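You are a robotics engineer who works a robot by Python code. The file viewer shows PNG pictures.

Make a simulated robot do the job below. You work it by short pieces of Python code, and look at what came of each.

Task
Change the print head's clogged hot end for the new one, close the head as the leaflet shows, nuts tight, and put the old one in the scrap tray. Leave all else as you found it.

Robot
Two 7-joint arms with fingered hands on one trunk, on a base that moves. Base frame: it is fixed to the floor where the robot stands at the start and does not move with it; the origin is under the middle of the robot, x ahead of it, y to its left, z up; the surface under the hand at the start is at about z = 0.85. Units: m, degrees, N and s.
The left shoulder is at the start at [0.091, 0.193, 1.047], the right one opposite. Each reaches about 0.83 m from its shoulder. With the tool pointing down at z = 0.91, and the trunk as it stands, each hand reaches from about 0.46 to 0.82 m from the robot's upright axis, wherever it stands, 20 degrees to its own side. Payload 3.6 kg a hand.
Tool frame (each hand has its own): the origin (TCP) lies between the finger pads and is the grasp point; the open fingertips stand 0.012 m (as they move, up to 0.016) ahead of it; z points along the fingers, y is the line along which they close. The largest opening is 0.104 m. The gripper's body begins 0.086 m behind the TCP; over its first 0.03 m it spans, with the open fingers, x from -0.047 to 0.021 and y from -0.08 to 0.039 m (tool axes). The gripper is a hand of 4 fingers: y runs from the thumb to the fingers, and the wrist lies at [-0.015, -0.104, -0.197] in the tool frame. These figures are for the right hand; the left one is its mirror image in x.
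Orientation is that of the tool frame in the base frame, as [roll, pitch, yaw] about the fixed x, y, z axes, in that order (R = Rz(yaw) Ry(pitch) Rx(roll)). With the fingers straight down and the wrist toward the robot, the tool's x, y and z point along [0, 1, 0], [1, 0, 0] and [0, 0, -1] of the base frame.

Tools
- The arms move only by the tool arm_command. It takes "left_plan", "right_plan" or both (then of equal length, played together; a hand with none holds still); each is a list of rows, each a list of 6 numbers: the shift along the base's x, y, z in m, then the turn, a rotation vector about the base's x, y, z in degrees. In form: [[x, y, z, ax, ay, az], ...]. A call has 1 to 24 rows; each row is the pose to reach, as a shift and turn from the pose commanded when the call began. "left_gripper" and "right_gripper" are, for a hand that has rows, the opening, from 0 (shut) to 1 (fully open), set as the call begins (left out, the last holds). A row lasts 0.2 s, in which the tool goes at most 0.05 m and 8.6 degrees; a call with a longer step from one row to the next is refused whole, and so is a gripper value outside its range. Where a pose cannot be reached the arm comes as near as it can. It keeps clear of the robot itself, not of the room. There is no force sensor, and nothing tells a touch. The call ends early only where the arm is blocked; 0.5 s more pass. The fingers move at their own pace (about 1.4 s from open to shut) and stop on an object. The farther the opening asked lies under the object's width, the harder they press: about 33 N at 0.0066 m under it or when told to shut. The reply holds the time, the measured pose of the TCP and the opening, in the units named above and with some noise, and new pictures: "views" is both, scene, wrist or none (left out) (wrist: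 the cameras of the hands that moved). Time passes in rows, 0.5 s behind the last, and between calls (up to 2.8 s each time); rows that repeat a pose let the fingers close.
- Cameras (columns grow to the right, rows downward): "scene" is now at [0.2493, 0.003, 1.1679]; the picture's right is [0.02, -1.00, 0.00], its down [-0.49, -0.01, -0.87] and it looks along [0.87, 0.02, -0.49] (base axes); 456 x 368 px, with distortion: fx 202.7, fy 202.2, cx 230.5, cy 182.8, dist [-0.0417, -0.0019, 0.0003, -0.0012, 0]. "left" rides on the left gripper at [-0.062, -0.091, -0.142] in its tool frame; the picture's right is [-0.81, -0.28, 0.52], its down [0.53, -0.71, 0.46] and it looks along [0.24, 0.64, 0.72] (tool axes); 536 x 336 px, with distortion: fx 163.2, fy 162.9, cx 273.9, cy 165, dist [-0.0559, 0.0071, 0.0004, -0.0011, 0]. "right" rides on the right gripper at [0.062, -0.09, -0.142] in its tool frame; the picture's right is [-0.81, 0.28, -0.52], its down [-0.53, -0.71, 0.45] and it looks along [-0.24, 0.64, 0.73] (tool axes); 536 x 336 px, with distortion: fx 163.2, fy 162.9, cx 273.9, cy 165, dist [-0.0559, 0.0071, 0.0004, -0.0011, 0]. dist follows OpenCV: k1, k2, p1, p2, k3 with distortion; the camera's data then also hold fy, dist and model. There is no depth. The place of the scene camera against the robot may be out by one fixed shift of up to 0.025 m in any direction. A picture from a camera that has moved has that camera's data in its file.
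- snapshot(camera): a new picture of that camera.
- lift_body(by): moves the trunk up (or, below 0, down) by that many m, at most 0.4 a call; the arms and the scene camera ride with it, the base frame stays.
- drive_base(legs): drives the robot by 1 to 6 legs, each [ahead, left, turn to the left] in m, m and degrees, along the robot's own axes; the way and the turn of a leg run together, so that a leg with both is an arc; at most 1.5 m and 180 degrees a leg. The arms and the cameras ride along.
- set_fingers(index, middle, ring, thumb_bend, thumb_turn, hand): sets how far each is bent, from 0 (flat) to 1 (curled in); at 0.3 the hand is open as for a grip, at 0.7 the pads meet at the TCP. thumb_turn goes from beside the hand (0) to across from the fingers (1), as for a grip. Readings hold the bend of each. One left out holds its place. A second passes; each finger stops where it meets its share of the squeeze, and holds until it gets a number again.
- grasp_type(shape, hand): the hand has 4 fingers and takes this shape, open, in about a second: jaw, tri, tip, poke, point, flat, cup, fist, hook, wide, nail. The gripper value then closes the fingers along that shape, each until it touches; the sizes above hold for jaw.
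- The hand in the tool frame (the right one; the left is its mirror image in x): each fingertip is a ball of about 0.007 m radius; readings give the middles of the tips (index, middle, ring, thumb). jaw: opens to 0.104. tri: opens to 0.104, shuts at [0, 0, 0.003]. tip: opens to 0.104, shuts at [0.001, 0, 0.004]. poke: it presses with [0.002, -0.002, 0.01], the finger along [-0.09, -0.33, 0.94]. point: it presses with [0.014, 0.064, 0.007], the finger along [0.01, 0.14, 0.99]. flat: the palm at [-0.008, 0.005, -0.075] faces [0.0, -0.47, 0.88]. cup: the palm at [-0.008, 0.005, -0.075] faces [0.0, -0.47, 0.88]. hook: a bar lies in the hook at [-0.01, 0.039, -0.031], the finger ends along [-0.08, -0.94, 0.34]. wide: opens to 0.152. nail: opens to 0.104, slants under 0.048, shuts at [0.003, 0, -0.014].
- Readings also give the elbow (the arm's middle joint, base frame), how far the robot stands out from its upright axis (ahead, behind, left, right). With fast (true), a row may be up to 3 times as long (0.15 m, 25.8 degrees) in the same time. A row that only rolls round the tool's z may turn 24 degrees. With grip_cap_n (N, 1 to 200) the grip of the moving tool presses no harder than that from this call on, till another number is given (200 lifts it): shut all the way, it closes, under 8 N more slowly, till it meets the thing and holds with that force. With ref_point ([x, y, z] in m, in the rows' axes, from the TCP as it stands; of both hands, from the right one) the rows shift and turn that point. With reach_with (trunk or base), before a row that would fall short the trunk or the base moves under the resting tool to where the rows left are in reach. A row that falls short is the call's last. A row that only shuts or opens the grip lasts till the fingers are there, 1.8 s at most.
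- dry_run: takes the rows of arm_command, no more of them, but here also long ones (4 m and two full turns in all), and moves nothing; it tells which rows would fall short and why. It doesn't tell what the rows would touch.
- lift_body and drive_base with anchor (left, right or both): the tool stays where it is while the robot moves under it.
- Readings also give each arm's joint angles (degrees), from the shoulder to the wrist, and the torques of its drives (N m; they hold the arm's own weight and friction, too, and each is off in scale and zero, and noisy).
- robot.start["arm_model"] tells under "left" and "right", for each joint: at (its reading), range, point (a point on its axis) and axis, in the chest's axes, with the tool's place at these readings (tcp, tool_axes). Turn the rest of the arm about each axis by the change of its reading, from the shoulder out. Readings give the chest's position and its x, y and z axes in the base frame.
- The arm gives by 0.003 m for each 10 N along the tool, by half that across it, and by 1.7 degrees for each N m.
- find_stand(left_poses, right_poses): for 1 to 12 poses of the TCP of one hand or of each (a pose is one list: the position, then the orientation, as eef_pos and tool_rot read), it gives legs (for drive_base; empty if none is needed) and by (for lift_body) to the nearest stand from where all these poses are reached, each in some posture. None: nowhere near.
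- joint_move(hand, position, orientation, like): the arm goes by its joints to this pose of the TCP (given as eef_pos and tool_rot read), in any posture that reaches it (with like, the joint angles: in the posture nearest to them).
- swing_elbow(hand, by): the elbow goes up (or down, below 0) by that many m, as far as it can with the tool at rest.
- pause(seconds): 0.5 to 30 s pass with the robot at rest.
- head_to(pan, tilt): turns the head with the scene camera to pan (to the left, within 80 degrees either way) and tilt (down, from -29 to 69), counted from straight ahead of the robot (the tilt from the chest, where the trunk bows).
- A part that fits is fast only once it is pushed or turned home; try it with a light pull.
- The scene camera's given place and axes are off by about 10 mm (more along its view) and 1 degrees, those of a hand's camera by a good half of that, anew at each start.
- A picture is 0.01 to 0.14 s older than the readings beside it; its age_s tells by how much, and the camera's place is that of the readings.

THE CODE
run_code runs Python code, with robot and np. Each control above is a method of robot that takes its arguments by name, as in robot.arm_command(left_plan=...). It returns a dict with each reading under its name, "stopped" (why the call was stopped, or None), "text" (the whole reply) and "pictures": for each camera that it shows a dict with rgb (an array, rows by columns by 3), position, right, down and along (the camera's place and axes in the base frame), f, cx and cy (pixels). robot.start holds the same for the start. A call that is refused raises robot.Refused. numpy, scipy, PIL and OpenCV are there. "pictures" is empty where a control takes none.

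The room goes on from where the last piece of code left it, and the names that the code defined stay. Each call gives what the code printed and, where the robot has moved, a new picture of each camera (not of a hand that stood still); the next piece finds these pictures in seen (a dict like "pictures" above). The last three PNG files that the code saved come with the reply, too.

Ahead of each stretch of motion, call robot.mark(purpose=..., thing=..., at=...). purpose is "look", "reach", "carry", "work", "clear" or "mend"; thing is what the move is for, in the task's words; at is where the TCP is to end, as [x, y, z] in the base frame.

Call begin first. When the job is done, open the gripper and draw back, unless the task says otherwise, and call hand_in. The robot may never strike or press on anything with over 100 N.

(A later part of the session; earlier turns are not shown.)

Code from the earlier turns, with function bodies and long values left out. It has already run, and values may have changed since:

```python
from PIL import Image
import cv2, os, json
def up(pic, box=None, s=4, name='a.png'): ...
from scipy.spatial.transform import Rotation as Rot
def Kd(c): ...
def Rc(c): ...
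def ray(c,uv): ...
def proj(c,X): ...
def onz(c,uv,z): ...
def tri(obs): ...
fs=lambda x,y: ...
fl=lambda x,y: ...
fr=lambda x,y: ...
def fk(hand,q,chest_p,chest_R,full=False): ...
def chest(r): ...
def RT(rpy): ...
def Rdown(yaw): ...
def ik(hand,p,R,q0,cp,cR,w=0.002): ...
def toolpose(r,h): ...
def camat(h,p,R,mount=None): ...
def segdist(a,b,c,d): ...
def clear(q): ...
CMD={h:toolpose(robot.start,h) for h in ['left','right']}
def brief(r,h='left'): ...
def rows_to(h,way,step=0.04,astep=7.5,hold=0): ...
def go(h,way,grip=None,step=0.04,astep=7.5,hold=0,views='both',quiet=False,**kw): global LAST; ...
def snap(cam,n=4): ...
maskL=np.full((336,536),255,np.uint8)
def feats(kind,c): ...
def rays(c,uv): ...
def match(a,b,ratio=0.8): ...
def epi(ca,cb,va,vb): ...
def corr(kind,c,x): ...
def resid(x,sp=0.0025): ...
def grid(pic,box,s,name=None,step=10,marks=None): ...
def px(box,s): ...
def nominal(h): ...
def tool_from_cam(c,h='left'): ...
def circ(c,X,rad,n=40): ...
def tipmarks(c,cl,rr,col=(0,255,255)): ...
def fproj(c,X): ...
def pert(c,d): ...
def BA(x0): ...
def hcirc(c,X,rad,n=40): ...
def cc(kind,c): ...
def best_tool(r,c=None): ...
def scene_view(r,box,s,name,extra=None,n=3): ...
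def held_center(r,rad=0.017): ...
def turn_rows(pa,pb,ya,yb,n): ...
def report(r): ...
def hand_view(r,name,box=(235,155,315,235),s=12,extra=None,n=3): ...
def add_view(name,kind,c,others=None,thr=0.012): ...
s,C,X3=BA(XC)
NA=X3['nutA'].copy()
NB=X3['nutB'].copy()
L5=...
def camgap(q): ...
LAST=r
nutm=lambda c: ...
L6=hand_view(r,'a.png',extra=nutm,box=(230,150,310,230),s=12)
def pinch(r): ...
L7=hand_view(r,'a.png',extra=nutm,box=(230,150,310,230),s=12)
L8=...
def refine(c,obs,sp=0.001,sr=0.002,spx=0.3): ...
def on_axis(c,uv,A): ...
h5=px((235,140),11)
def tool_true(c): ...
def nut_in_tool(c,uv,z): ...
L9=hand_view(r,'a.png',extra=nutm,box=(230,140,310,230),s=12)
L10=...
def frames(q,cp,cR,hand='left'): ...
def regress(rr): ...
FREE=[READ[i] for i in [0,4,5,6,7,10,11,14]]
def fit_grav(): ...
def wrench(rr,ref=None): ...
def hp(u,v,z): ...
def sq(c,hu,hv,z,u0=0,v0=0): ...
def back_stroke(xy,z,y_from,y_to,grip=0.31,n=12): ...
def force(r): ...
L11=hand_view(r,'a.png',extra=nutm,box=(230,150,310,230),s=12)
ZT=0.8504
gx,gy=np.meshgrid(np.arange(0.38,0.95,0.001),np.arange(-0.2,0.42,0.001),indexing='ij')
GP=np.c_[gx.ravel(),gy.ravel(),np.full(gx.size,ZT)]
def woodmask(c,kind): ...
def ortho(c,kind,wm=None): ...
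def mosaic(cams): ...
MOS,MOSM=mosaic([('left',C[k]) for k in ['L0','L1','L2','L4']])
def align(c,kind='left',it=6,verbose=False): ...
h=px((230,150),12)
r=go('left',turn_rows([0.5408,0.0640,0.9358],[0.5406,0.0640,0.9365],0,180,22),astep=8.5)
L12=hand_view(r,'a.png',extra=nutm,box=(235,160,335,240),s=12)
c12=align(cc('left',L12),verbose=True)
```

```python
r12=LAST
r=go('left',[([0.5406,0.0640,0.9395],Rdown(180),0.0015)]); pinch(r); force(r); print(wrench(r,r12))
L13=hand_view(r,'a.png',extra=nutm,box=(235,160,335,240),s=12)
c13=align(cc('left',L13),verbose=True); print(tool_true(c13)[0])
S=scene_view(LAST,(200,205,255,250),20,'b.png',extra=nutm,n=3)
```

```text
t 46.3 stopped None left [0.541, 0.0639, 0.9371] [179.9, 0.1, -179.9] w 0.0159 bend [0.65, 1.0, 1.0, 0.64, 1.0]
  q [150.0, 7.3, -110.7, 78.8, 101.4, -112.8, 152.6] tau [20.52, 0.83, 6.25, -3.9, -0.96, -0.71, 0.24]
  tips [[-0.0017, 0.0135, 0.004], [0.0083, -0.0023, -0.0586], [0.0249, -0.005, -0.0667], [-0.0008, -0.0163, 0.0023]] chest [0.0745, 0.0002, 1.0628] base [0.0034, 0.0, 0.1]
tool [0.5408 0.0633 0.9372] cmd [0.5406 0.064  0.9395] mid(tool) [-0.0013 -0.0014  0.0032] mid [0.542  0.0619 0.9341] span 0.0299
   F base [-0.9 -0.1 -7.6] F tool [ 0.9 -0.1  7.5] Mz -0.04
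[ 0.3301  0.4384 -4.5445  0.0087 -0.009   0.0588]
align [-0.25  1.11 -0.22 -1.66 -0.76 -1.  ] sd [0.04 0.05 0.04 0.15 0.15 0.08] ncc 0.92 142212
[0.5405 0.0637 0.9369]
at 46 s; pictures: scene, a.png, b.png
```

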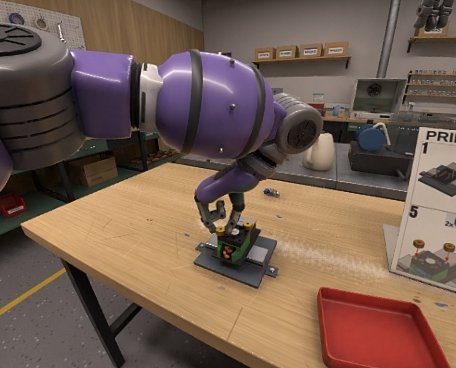

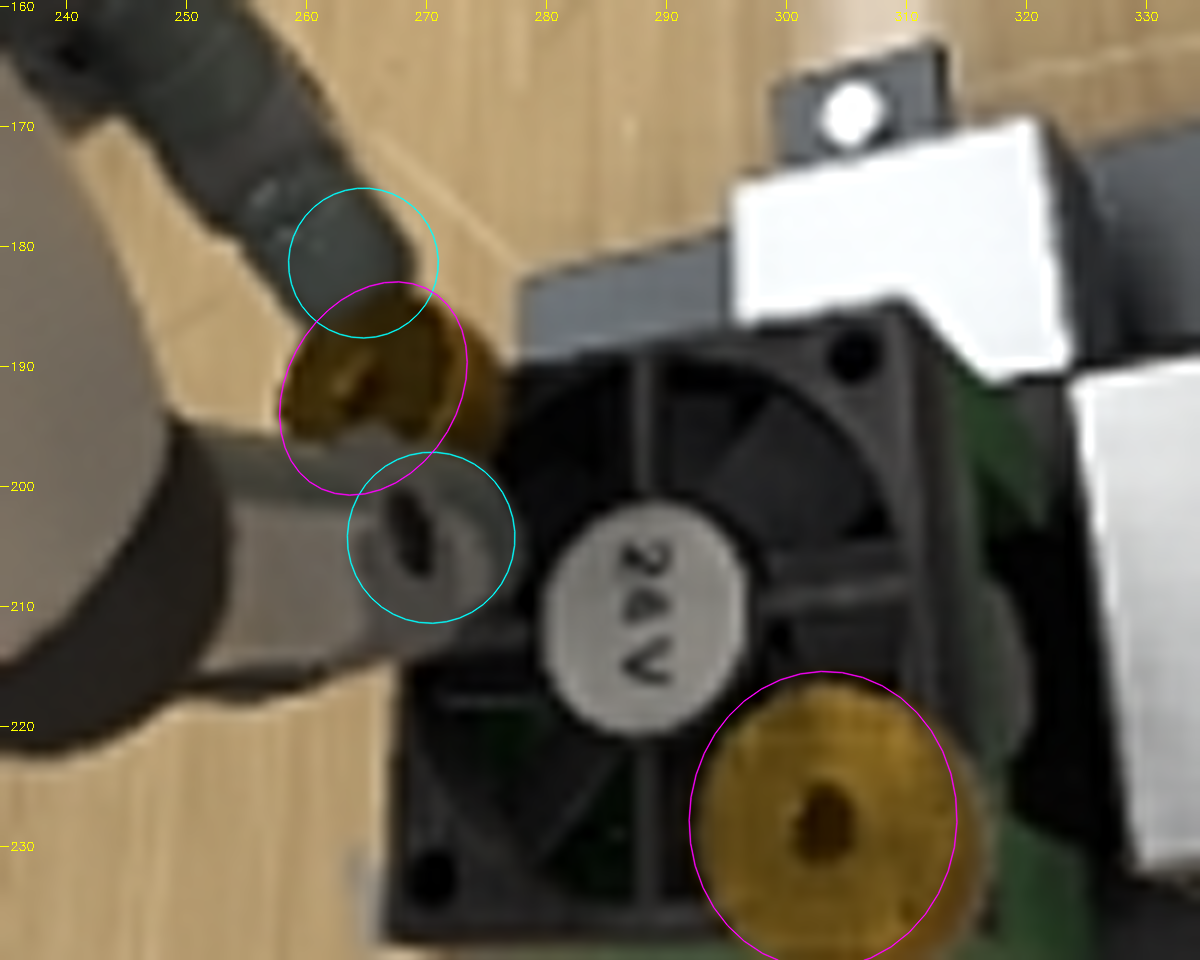

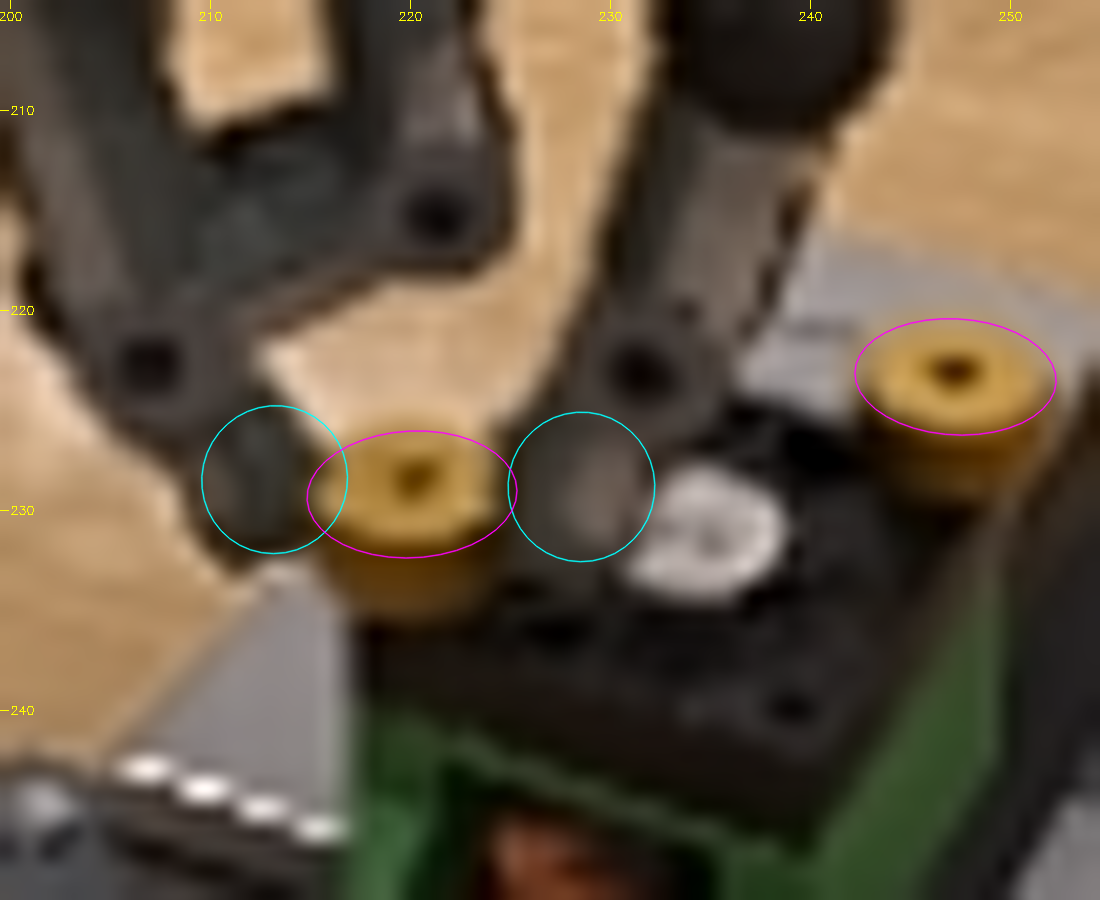

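```python
def fwd_stroke(xy,z0,z1,ya,yb,cap=10,pull=0.0,n=21,wait=3):
    p0=np.r_[xy,z0]; p1=np.r_[xy,z1]
    way=[(p0,Rdown(ya))]*wait+turn_rows(p0,p1,ya,yb,n)
    if pull:
        for i in range(1,5): way[-i]=(way[-i][0]+[0,0,pull*(5-i)/4],way[-i][1])
    return go('left',way,grip=0.0,astep=8.6,grip_cap_n=cap,quiet=True)
def state(r,show=None):
    pinch(r); force(r); c=align(cc('left',r['pictures']['left'])); p,R=tool_true(c); print('   true',p,'lag',(p-CMD['left'][0])*1000,'tips',r['left_fingertips'][0],r['left_fingertips'][3],'w',r['left_grip_width'])
    return c,p,R
XYA=[0.5406,0.0639]
r=back_stroke(XYA,0.9362,180,0); state(r)
r=fwd_stroke(XYA,0.9362,0.9368,0,180,pull=0.003); c,p,R=state(r)
L14=hand_view(r,'a.png',extra=nutm,box=(235,160,335,240),s=12)
S=scene_view(LAST,(200,205,255,250),20,'b.png',extra=nutm,n=3)
```

```text
tool [0.5408 0.0636 0.9366] cmd [0.5406 0.0639 0.9362] mid(tool) [-0.0003 -0.0006  0.0033] mid [0.5405 0.0641 0.9333] span 0.0471
   F base [-0.1 -0.2 -1. ] F tool [-0.1  0.2  1. ] Mz -0.02
   true [0.5397 0.0636 0.9359] lag [-0.9352 -0.2646 -0.3066] tips [0.0, 0.023, 0.004] [-0.0006, -0.0241, 0.0025] w 0.0327
tool [0.5415 0.0637 0.9382] cmd [0.5406 0.0639 0.9398] mid(tool) [ 0.0004 -0.001   0.0034] mid [0.5411 0.0627 0.9348] span 0.0305
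   F base [-0.3 -0.5 -7.1] F tool [ 0.3 -0.5  7.1] Mz -0.03
   true [0.5411 0.0636 0.938 ] lag [ 0.522  -0.279  -1.8133] tips [-0.0007, 0.0142, 0.004] [0.0015, -0.0162, 0.0028] w 0.0142
at 56 s; pictures: scene, a.png, b.png
```

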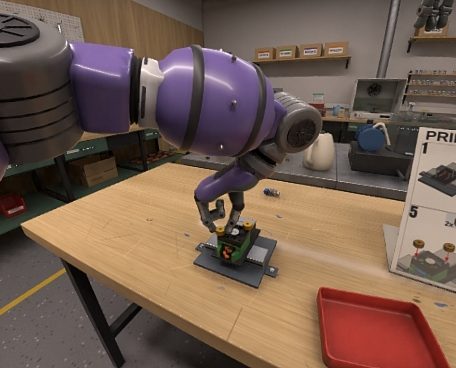

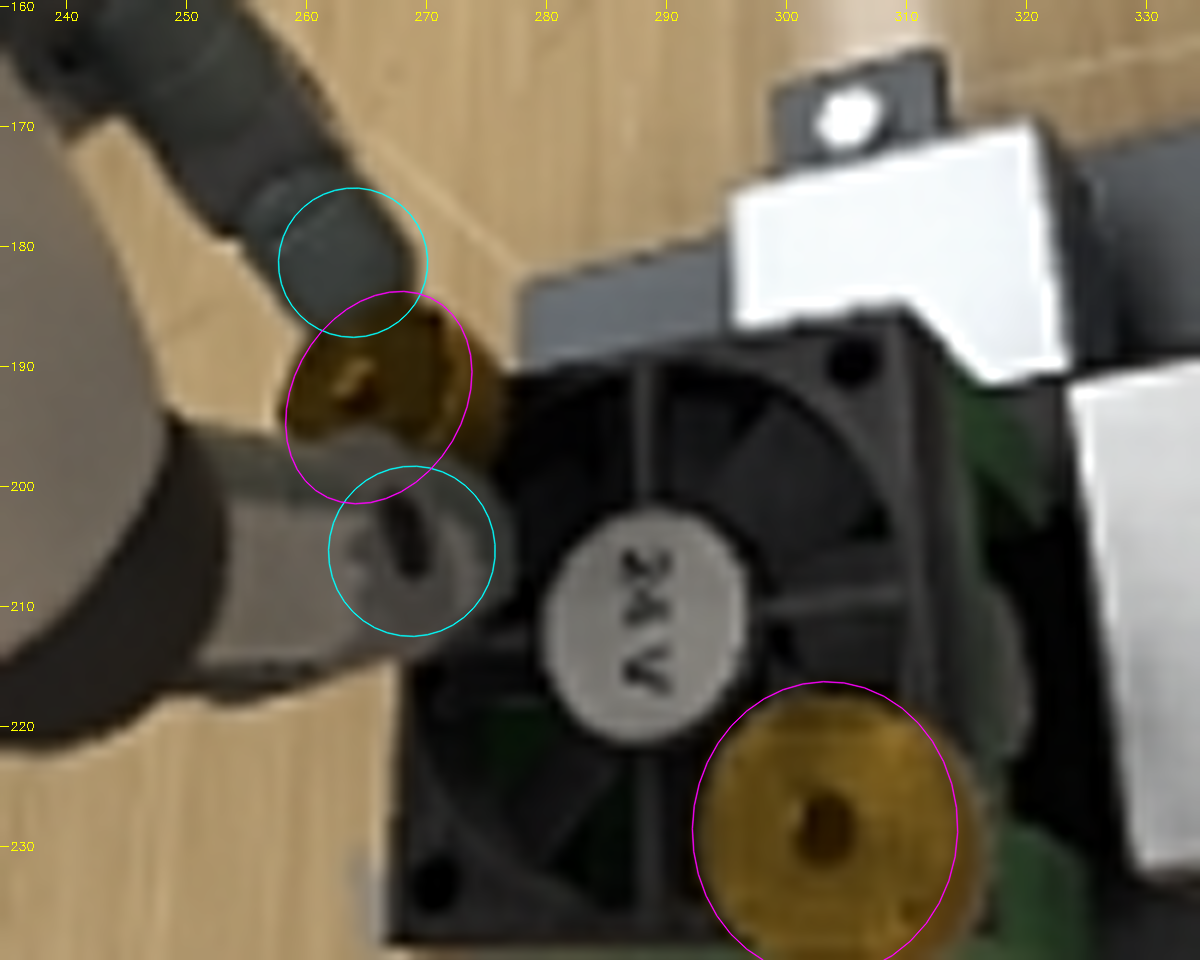

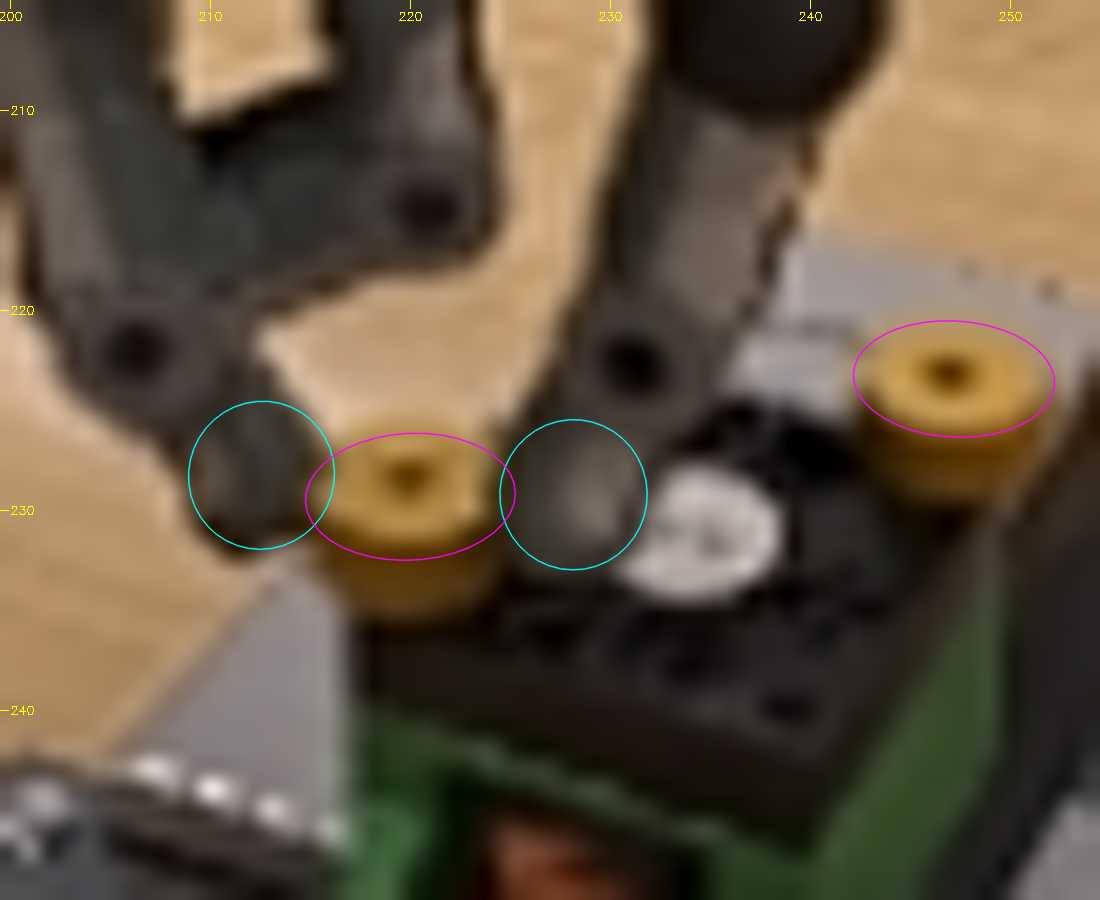

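```python
def unscrew(xy,z,nmax,dz=0.0004):
    for k in range(nmax):
        r=back_stroke(xy,z,180,0)
        r=fwd_stroke(xy,z,z+dz,0,180,pull=0.003); c,p,R=state(r); z+=dz
        lag=p[2]-CMD['left'][0][2]; Fz=wrench(r)[2]; T=np.array(r['left_fingertips'])
        print('stroke',k+1,'z',round(z,4),'lag',round(lag*1000,1),'Fz',round(Fz,1))
        if not(lag<-0.0012 and Fz<-5) or abs(T[3,0])>0.004 or r['left_grip_width']<0.011: break
    return r,z
r,zA=unscrew(XYA,0.9366,2)
L15=hand_view(r,'a.png',extra=nutm,box=(235,160,335,240),s=12)
S=scene_view(LAST,(200,205,255,250),20,'b.png',extra=nutm,n=3)
```

```text
tool [0.5418 0.0641 0.9385] cmd [0.5406 0.0639 0.94  ] mid(tool) [0.0006 0.     0.0036] mid [0.5411 0.0641 0.935 ] span 0.0292
   F base [-1.3  0.2 -7.4] F tool [1.3 0.2 7.4] Mz -0.05
   true [0.5414 0.0634 0.9379] lag [ 0.836 -0.472 -2.096] tips [0.0007, 0.0146, 0.0036] [0.0006, -0.0146, 0.0035] w 0.0125
stroke 1 z 0.937 lag -2.1 Fz -7.4
tool [0.5406 0.0631 0.9387] cmd [0.5406 0.0639 0.9404] mid(tool) [ 0.0005 -0.0017  0.0034] mid [0.5401 0.0614 0.9352] span 0.029
   F base [-1.2 -0.  -6. ] F tool [ 1.2 -0.   6. ] Mz -0.07
   true [0.5407 0.0638 0.9383] lag [ 0.0569 -0.1011 -2.0517] tips [0.0001, 0.0128, 0.0039] [0.0008, -0.0162, 0.003] w 0.0132
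stroke 2 z 0.9374 lag -2.1 Fz -6.0
at 75 s; pictures: scene, a.png, b.png
```

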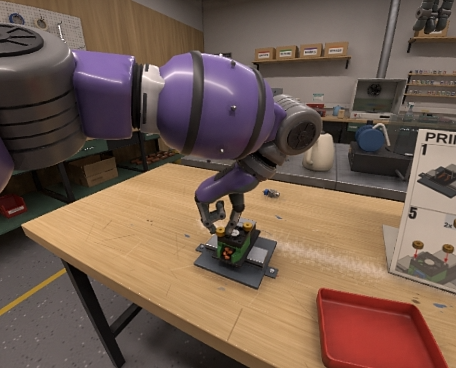

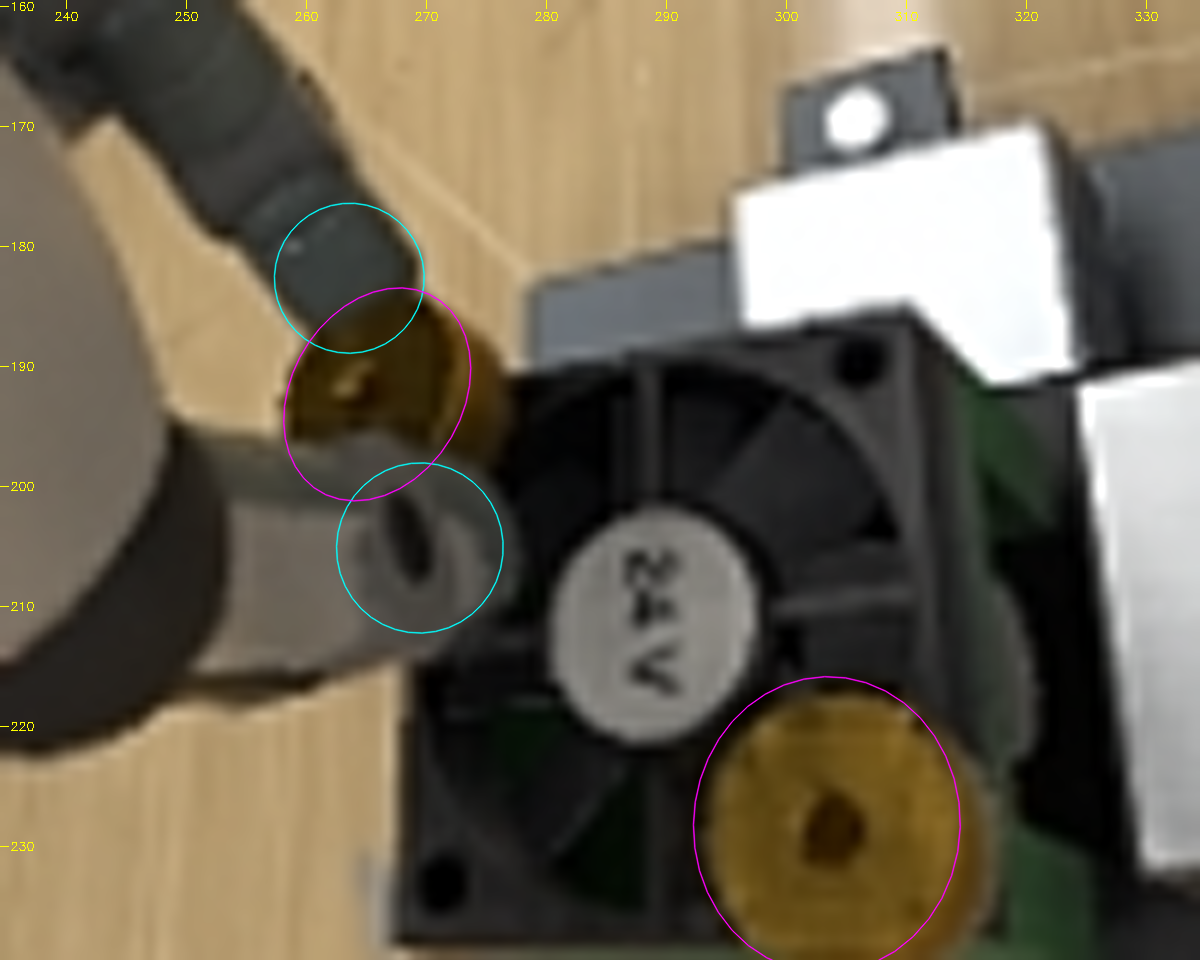

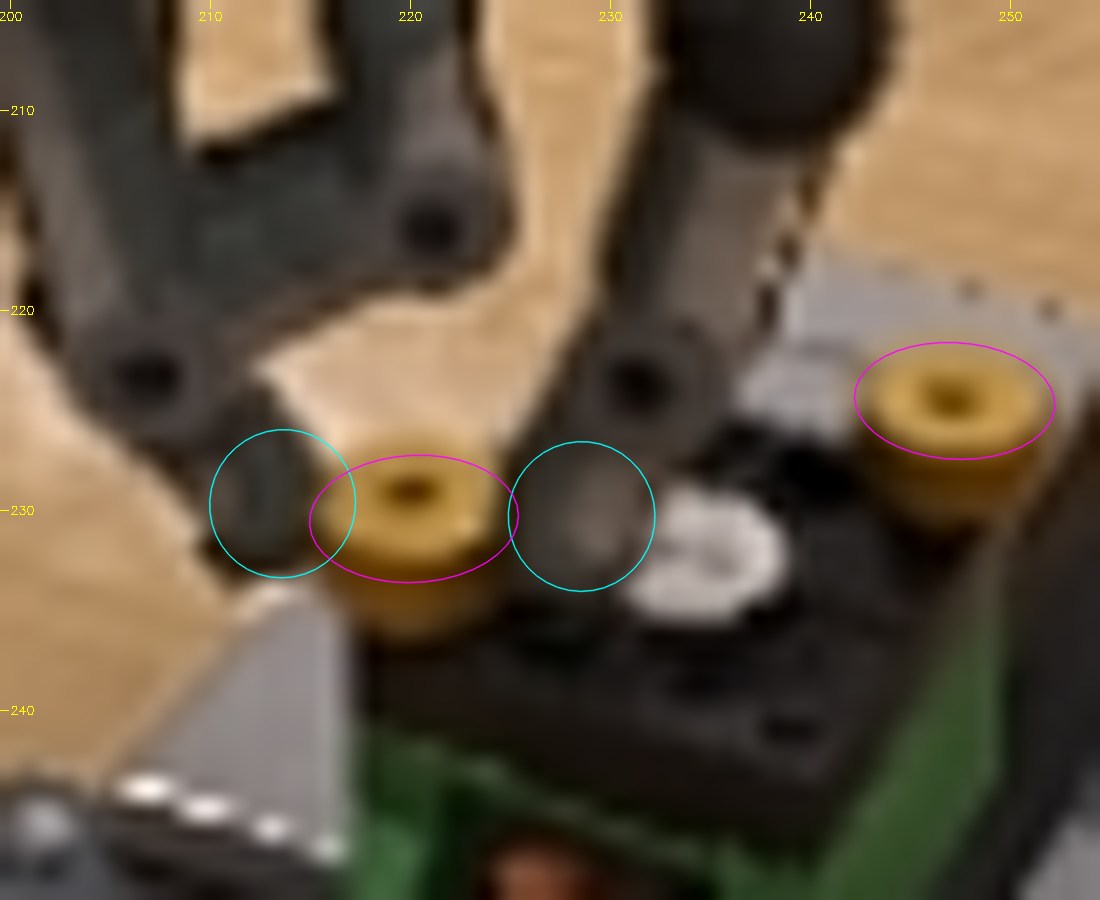

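```python
r,zA=unscrew(XYA,zA,3)
print(r['chest position'])
L15=hand_view(r,'a.png',extra=nutm,box=(235,160,335,240),s=12)
S=scene_view(LAST,(200,205,255,250),20,'b.png',extra=nutm,n=3)
```

```text
tool [0.5408 0.0631 0.9387] cmd [0.5406 0.0639 0.9408] mid(tool) [-0.0013 -0.0012  0.0033] mid [0.542  0.0619 0.9354] span 0.0295
   F base [-1.3 -0.  -6.9] F tool [ 1.2 -0.   6.9] Mz -0.12
   true [0.5409 0.0632 0.9386] lag [ 0.2712 -0.7393 -2.2238] tips [-0.0022, 0.0135, 0.0037] [-0.0003, -0.0159, 0.0029] w 0.0139
stroke 1 z 0.9378 lag -2.2 Fz -6.9
tool [0.5409 0.0629 0.9392] cmd [0.5406 0.0639 0.9412] mid(tool) [-0.0003 -0.0018  0.0043] mid [0.5412 0.0612 0.9349] span 0.0293
   F base [-0.8  0.3 -6.4] F tool [0.7 0.3 6.4] Mz -0.1
   true [0.5406 0.0639 0.9394] lag [ 0.0056  0.0416 -1.8481] tips [-0.0006, 0.0129, 0.005] [0.0, -0.0164, 0.0036] w 0.0103
stroke 2 z 0.9382 lag -1.8 Fz -6.4
[0.0734, 0.0007, 1.0707]
at 93 s; pictures: scene, a.png, b.png
```

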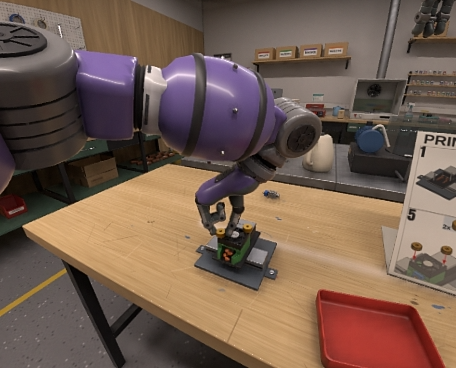

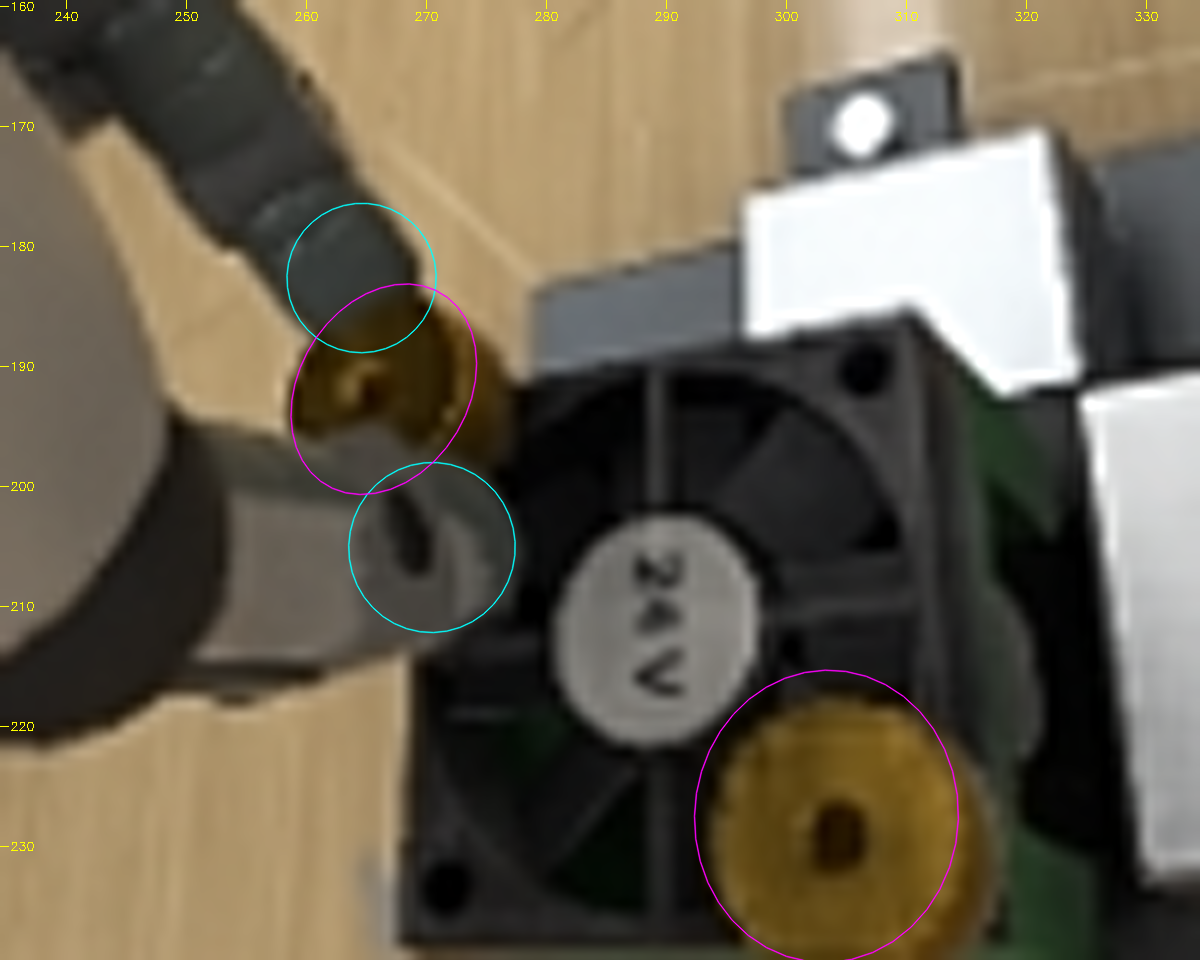

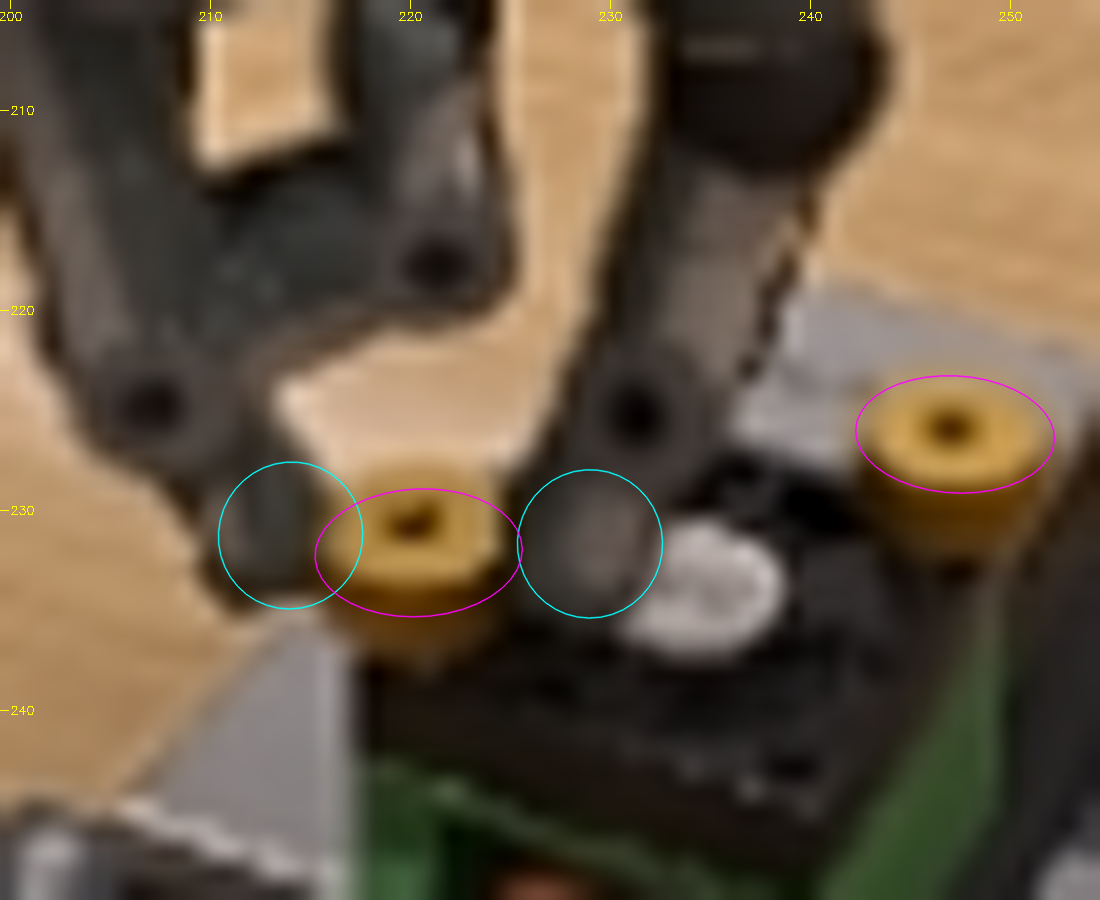

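```python
h=px((235,160),12)
for nm,Lx,ua,ub in [('L10',L10,(366,358),(855,802)),('L12',L12,(356,384),(821,822)),('L13',L13,(360,386),(826,824)),('L14',L14,(360,388),(826,828)),('L15',L15,(366,390),(838,837))]:
    c=align(cc('left',Lx)); print(nm,np.round(on_axis(c,h(*ua),NA),4),np.round(on_axis(c,h(*ub),NB),4),onz(c,h(*ub),0.9344))
ims=[]
for Lx in [L12,L14,L15]:
    c=align(cc('left',Lx)); g=(255*(Lx['rgb']/255.)**0.5).astype(np.uint8)
    ims.append(grid(g,(252,178,282,204),18,marks=[(hcirc(c,[NA[0],NA[1],z],0.009),col,'line') for z,col in [(0.9344,(255,0,255)),(0.9384,(0,255,255))]]))
Image.fromarray(np.hstack(ims)).save('a.png')
```

```text
L10 [0.9364 0.    ] [0.934  0.0001] [0.5636 0.0117 0.9344]
L12 [0.9358 0.    ] [0.934  0.0001] [0.5636 0.0117 0.9344]
L13 [0.9362 0.    ] [0.9341 0.0002] [0.5636 0.0118 0.9344]
L14 [0.9367 0.0003] [0.9341 0.0002] [0.5636 0.0118 0.9344]
L15 [0.9379 0.0002] [0.9339 0.0001] [0.5636 0.0117 0.9344]
at 93 s; pictures: a.png
```

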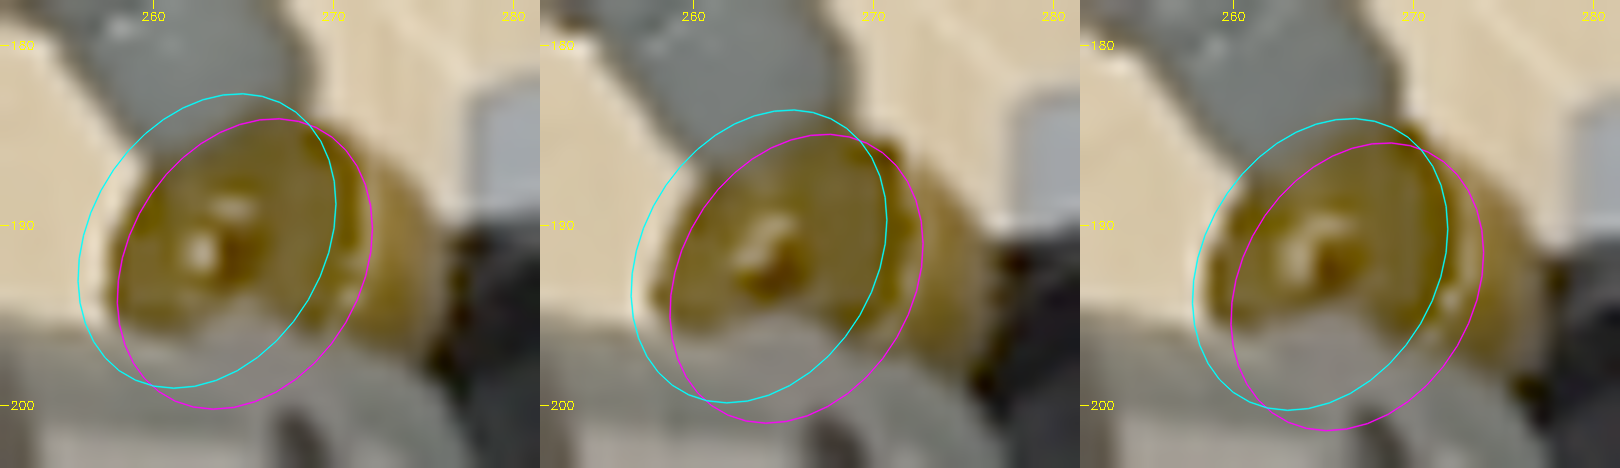

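```python
def unscrew(xy,z,nmax,dz=0.00035,pull=0.003):
    for k in range(nmax):
        r=back_stroke(xy,z,180,0)
        r=fwd_stroke(xy,z,z+dz,0,180,pull=pull); c,p,R=state(r); z+=dz
        lag=p[2]-CMD['left'][0][2]; Fz=wrench(r)[2]; T=np.array(r['left_fingertips'])
        print('stroke',k+1,'z',round(z,4),'lag',round(lag*1000,1),'Fz',round(Fz,1))
        if not(lag<-0.0012 and Fz<-5) or abs(T[3,0])>0.004 or np.linalg.norm(T[0]-T[3])<0.025: break
    return r,z
r,zA=unscrew(XYA,0.9380,3)
L16=hand_view(r,'a.png',extra=nutm,box=(235,160,335,240),s=12)
S=scene_view(LAST,(200,205,255,250),20,'b.png',extra=nutm,n=3)
```

```text
tool [0.5404 0.0641 0.9406] cmd [0.5406 0.0639 0.9413] mid(tool) [-0.0013 -0.0007  0.0033] mid [0.5417 0.0634 0.9373] span 0.0305
   F base [ 1.7 -0.6 -1.9] F tool [-1.7 -0.6  1.9] Mz -0.03
   true [0.5407 0.0641 0.9412] lag [ 0.1236  0.1554 -0.1804] tips [-0.0008, 0.0145, 0.0041] [-0.0017, -0.0159, 0.0024] w 0.0143
stroke 1 z 0.9383 lag -0.2 Fz -1.9
at 102 s; pictures: scene, left, a.png, b.png
```

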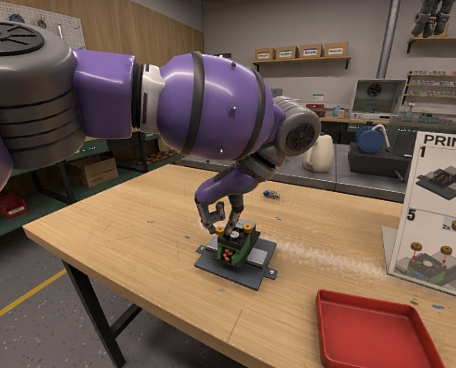

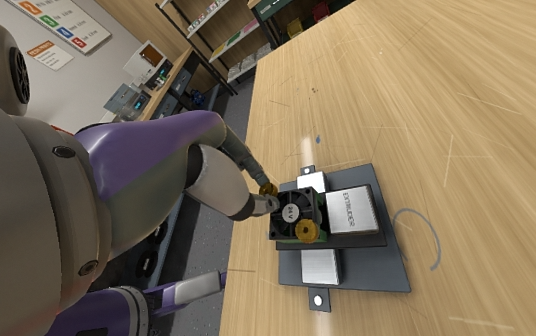

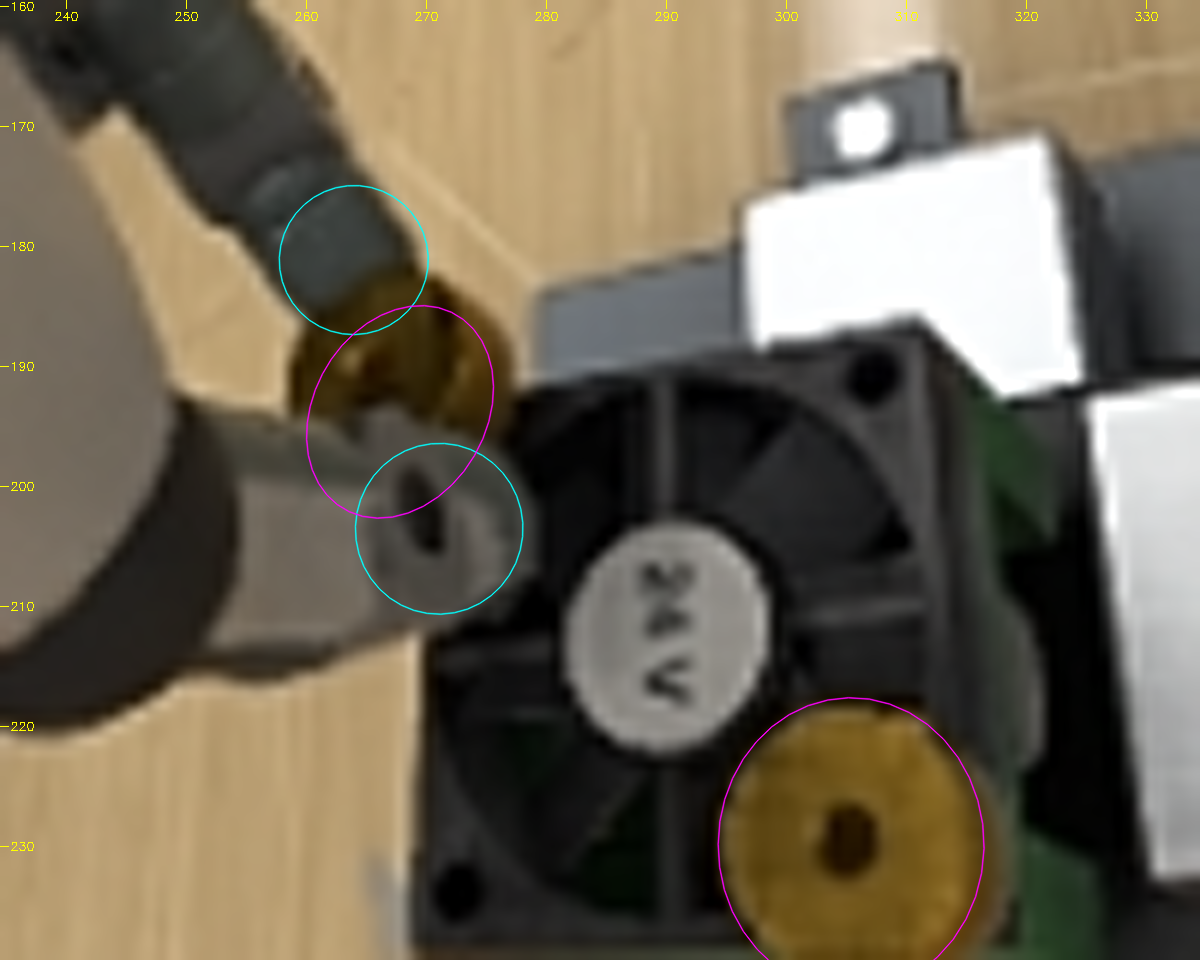

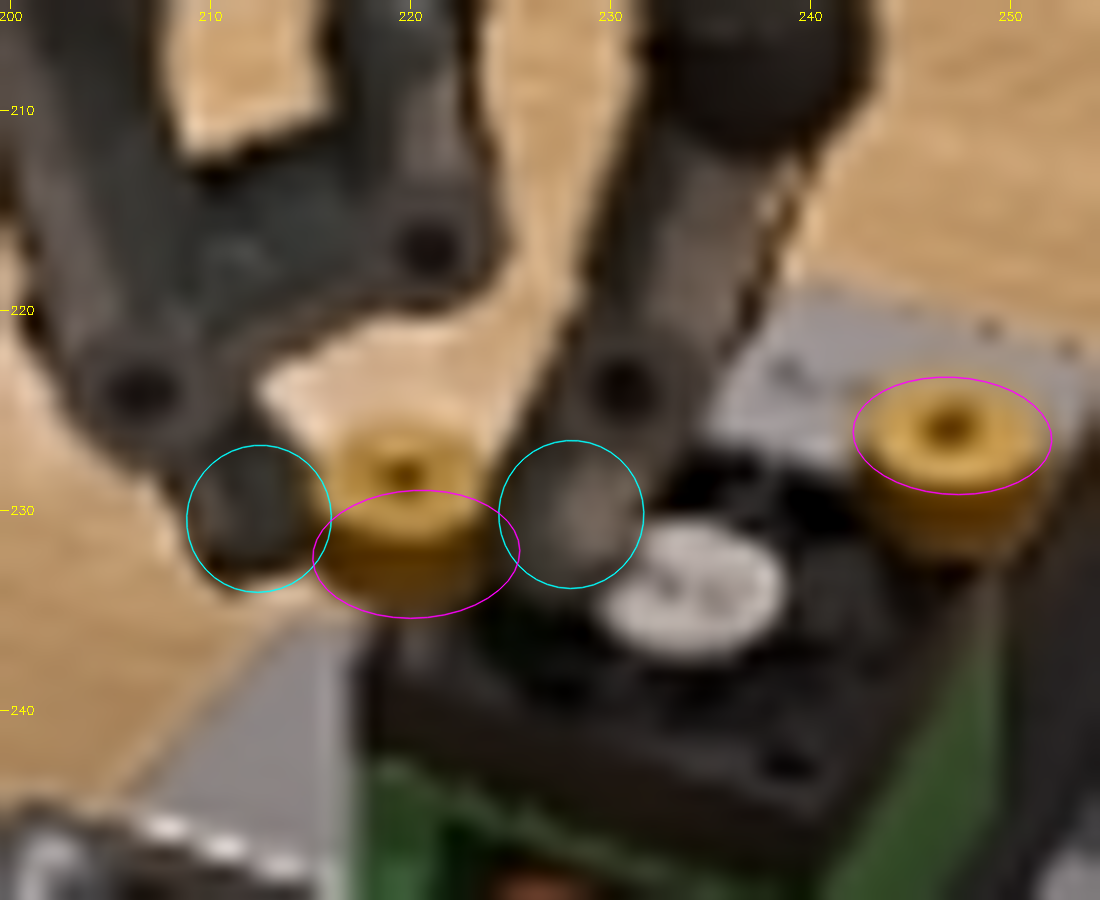

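```python
def path(pts,step=0.035,astep=8.0):
    """smooth path through (pos,yaw) points; returns one waypoint per row"""
    from scipy.interpolate import PchipInterpolator
    Pp=np.array([np.r_[p,y] for p,y in pts],float)
    d=np.maximum(np.linalg.norm(np.diff(Pp[:,:3],axis=0),axis=1)/step,abs(np.diff(Pp[:,3]))/astep); d=np.maximum(d,1.0)
    t=np.r_[0,np.cumsum(d)]; f=PchipInterpolator(t,Pp); n=int(np.ceil(t[-1]))
    while True:
        Q=f(np.linspace(0,t[-1],n+1))
        if np.linalg.norm(np.diff(Q[:,:3],axis=0),axis=1).max()<0.048 and abs(np.diff(Q[:,3])).max()<8.5: break
        n+=1
    return [(q[:3],Rdown(q[3]),0.05) for q in Q[1:]]
def cur():
    y=Rot.from_matrix(CMD['left'][1]@Rdown(0).T).as_euler('xyz',degrees=True)[2]
    if y<-90: y+=360
    return CMD['left'][0].copy(),y
PA=hp(-0.035,0.13,0)[:2]; PB=hp(-0.035,0.18,0)[:2]; print(PA,PB)
robot.mark(purpose="carry", thing="near nut", at=[float(PA[0]),float(PA[1]),0.863])
p,y=cur()
r=go('left',path([(p,y),(p+[0,0,0.008],y),(p+[0.002,0.012,0.017],y-10),([0.556,0.135,0.94],130),(np.r_[PA,0.895],100),(np.r_[PA,0.872],98)]),astep=8.6)
c,p,R=state(r)
L17=hand_view(r,'a.png',box=(235,160,305,230),s=14)
uv=proj(cc('scene',r['pictures']['scene']),p)[0].astype(int)
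S=scene_view(r,(uv[0]-25,uv[1]-25,uv[0]+25,uv[1]+20),20,'b.png')
```

```text
[0.5639 0.1715] [0.5812 0.2184]
t 105.9 stopped None left [0.5643, 0.1711, 0.8723] [179.9, -0.1, 98.0] w 0.0148 bend [0.64, 1.0, 1.0, 0.65, 1.0]
  q [145.6, 48.2, -114.9, 115.0, 61.0, -67.5, 82.9] tau [15.64, -2.35, 7.46, -1.22, -0.41, 0.02, 0.16]
  tips [[-0.0008, 0.0145, 0.0041], [0.0078, -0.0027, -0.0574], [0.0249, -0.004, -0.0648], [-0.0009, -0.0145, 0.003]] chest [0.071, -0.0012, 1.0743] base [0.0034, 0.0, 0.1]
tool [0.5646 0.1709 0.8715] cmd [0.5639 0.1715 0.872 ] mid(tool) [-0.0009  0.      0.0036] mid [0.5647 0.1701 0.8679] span 0.029
   F base [ 2.8 -1.  -5.2] F tool [-1.4  2.6  5.2] Mz -0.09
   true [0.5645 0.1695 0.8724] lag [ 0.6098 -1.9679  0.3733] tips [-0.0008, 0.0145, 0.0041] [-0.0009, -0.0145, 0.003] w 0.0148
at 106 s; pictures: scene, left, a.png, b.png
```

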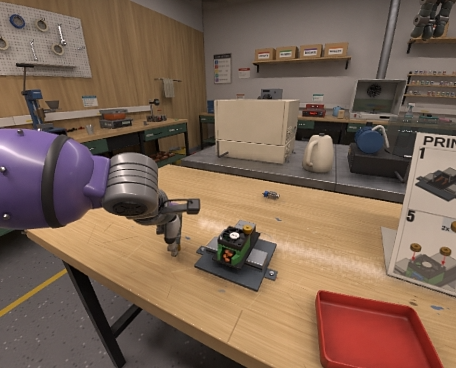

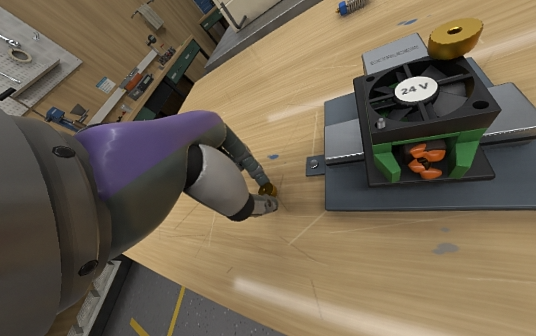

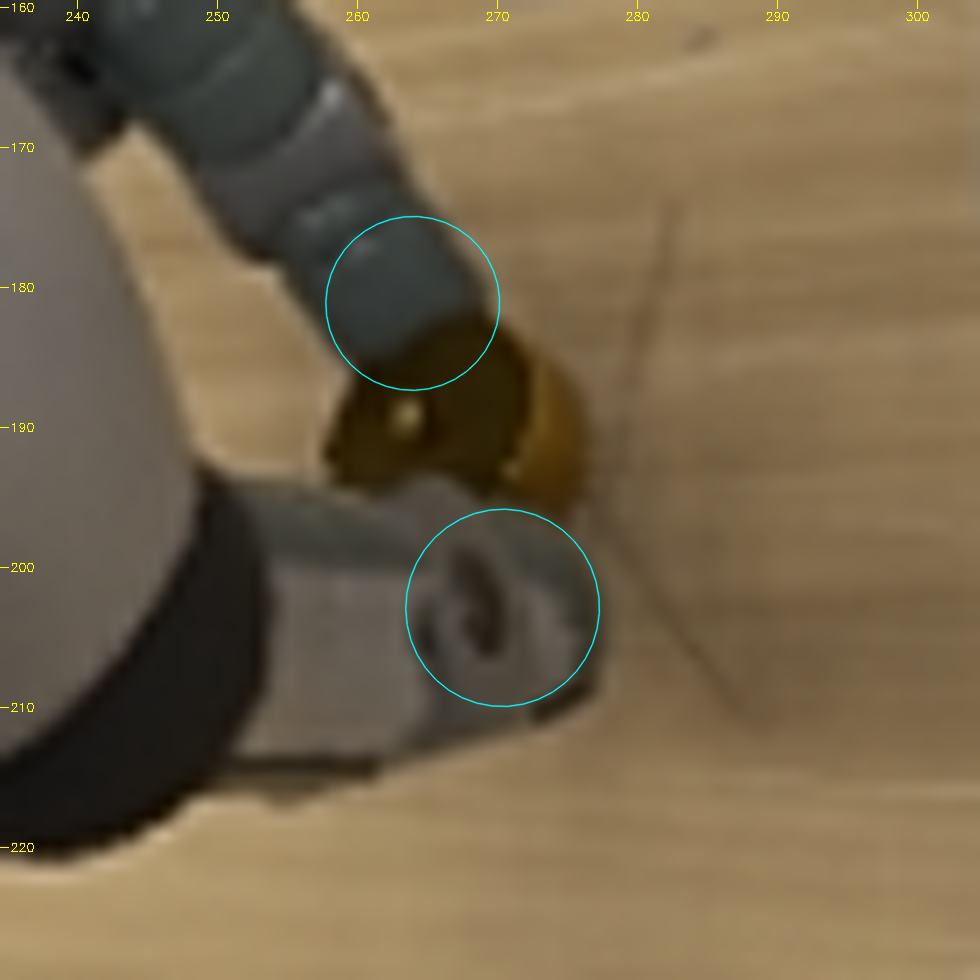

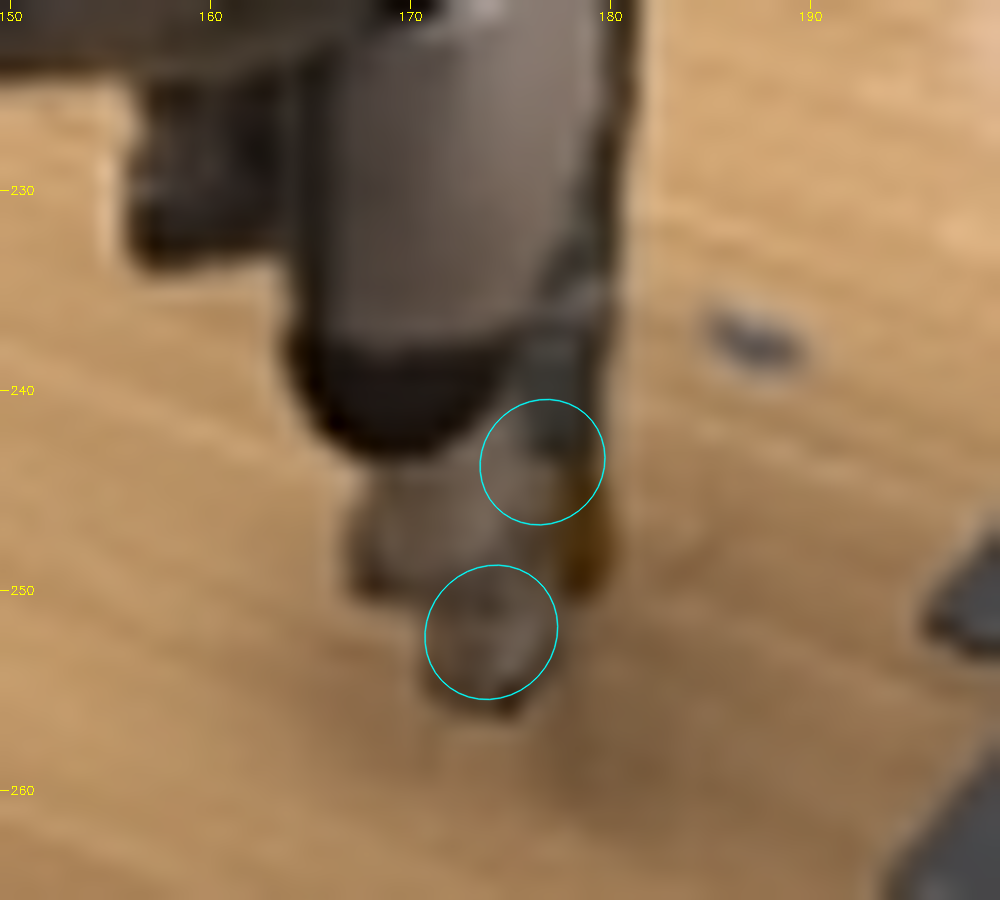

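```python
FREE.append(r); TH,res=fit_grav(); r17=r
r=go('left',[(np.r_[PA,0.8655],Rdown(98)),(np.r_[PA,0.8622],Rdown(98),0.002)],quiet=True); c,p,R=state(r); print(wrench(r,r17))
robot.mark(purpose="clear", thing="near nut", at=[float(PA[0]),float(PA[1]),0.885])
r=go('left',[(np.r_[PA,0.8626],Rdown(98))]*2+[(np.r_[PA,0.868],Rdown(98)),(np.r_[PA,0.885],Rdown(98))],grip=0.31,quiet=True); c18,p,R=state(r)
L18=hand_view(r,'a.png',box=(245,165,315,235),s=14)
grid(L17,(340,10,510,200),6,'b.png')
grid(L18,(340,10,510,200),6,'c.png')
```

```text
tool [0.5643 0.1713 0.8627] cmd [0.5639 0.1715 0.8622] mid(tool) [-0.0009  0.      0.0036] mid [0.5644 0.1705 0.8591] span 0.029
   F base [-0.8  0.3  1. ] F tool [ 0.4 -0.8 -1. ] Mz -0.03
   true [0.5647 0.1696 0.8635] lag [ 0.8188 -1.8489  1.2606] tips [-0.0008, 0.0145, 0.0041] [-0.0009, -0.0145, 0.003] w 0.0148
[-2.4076  0.8304  3.8207 -0.0193 -0.0123  0.0352]
tool [0.5643 0.1716 0.8843] cmd [0.5639 0.1715 0.885 ] mid(tool) [-0.0004 -0.0004  0.0032] mid [0.5639 0.1711 0.8811] span 0.0487
   F base [ 0.1 -0.1 -0.6] F tool [-0.2  0.1  0.6] Mz 0.01
   true [0.5644 0.1697 0.8854] lag [ 0.4885 -1.792   0.3998] tips [-0.0005, 0.0239, 0.0035] [-0.0004, -0.0248, 0.0029] w 0.0314
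at 109 s; pictures: scene, left, a.png, b.png, c.png
```

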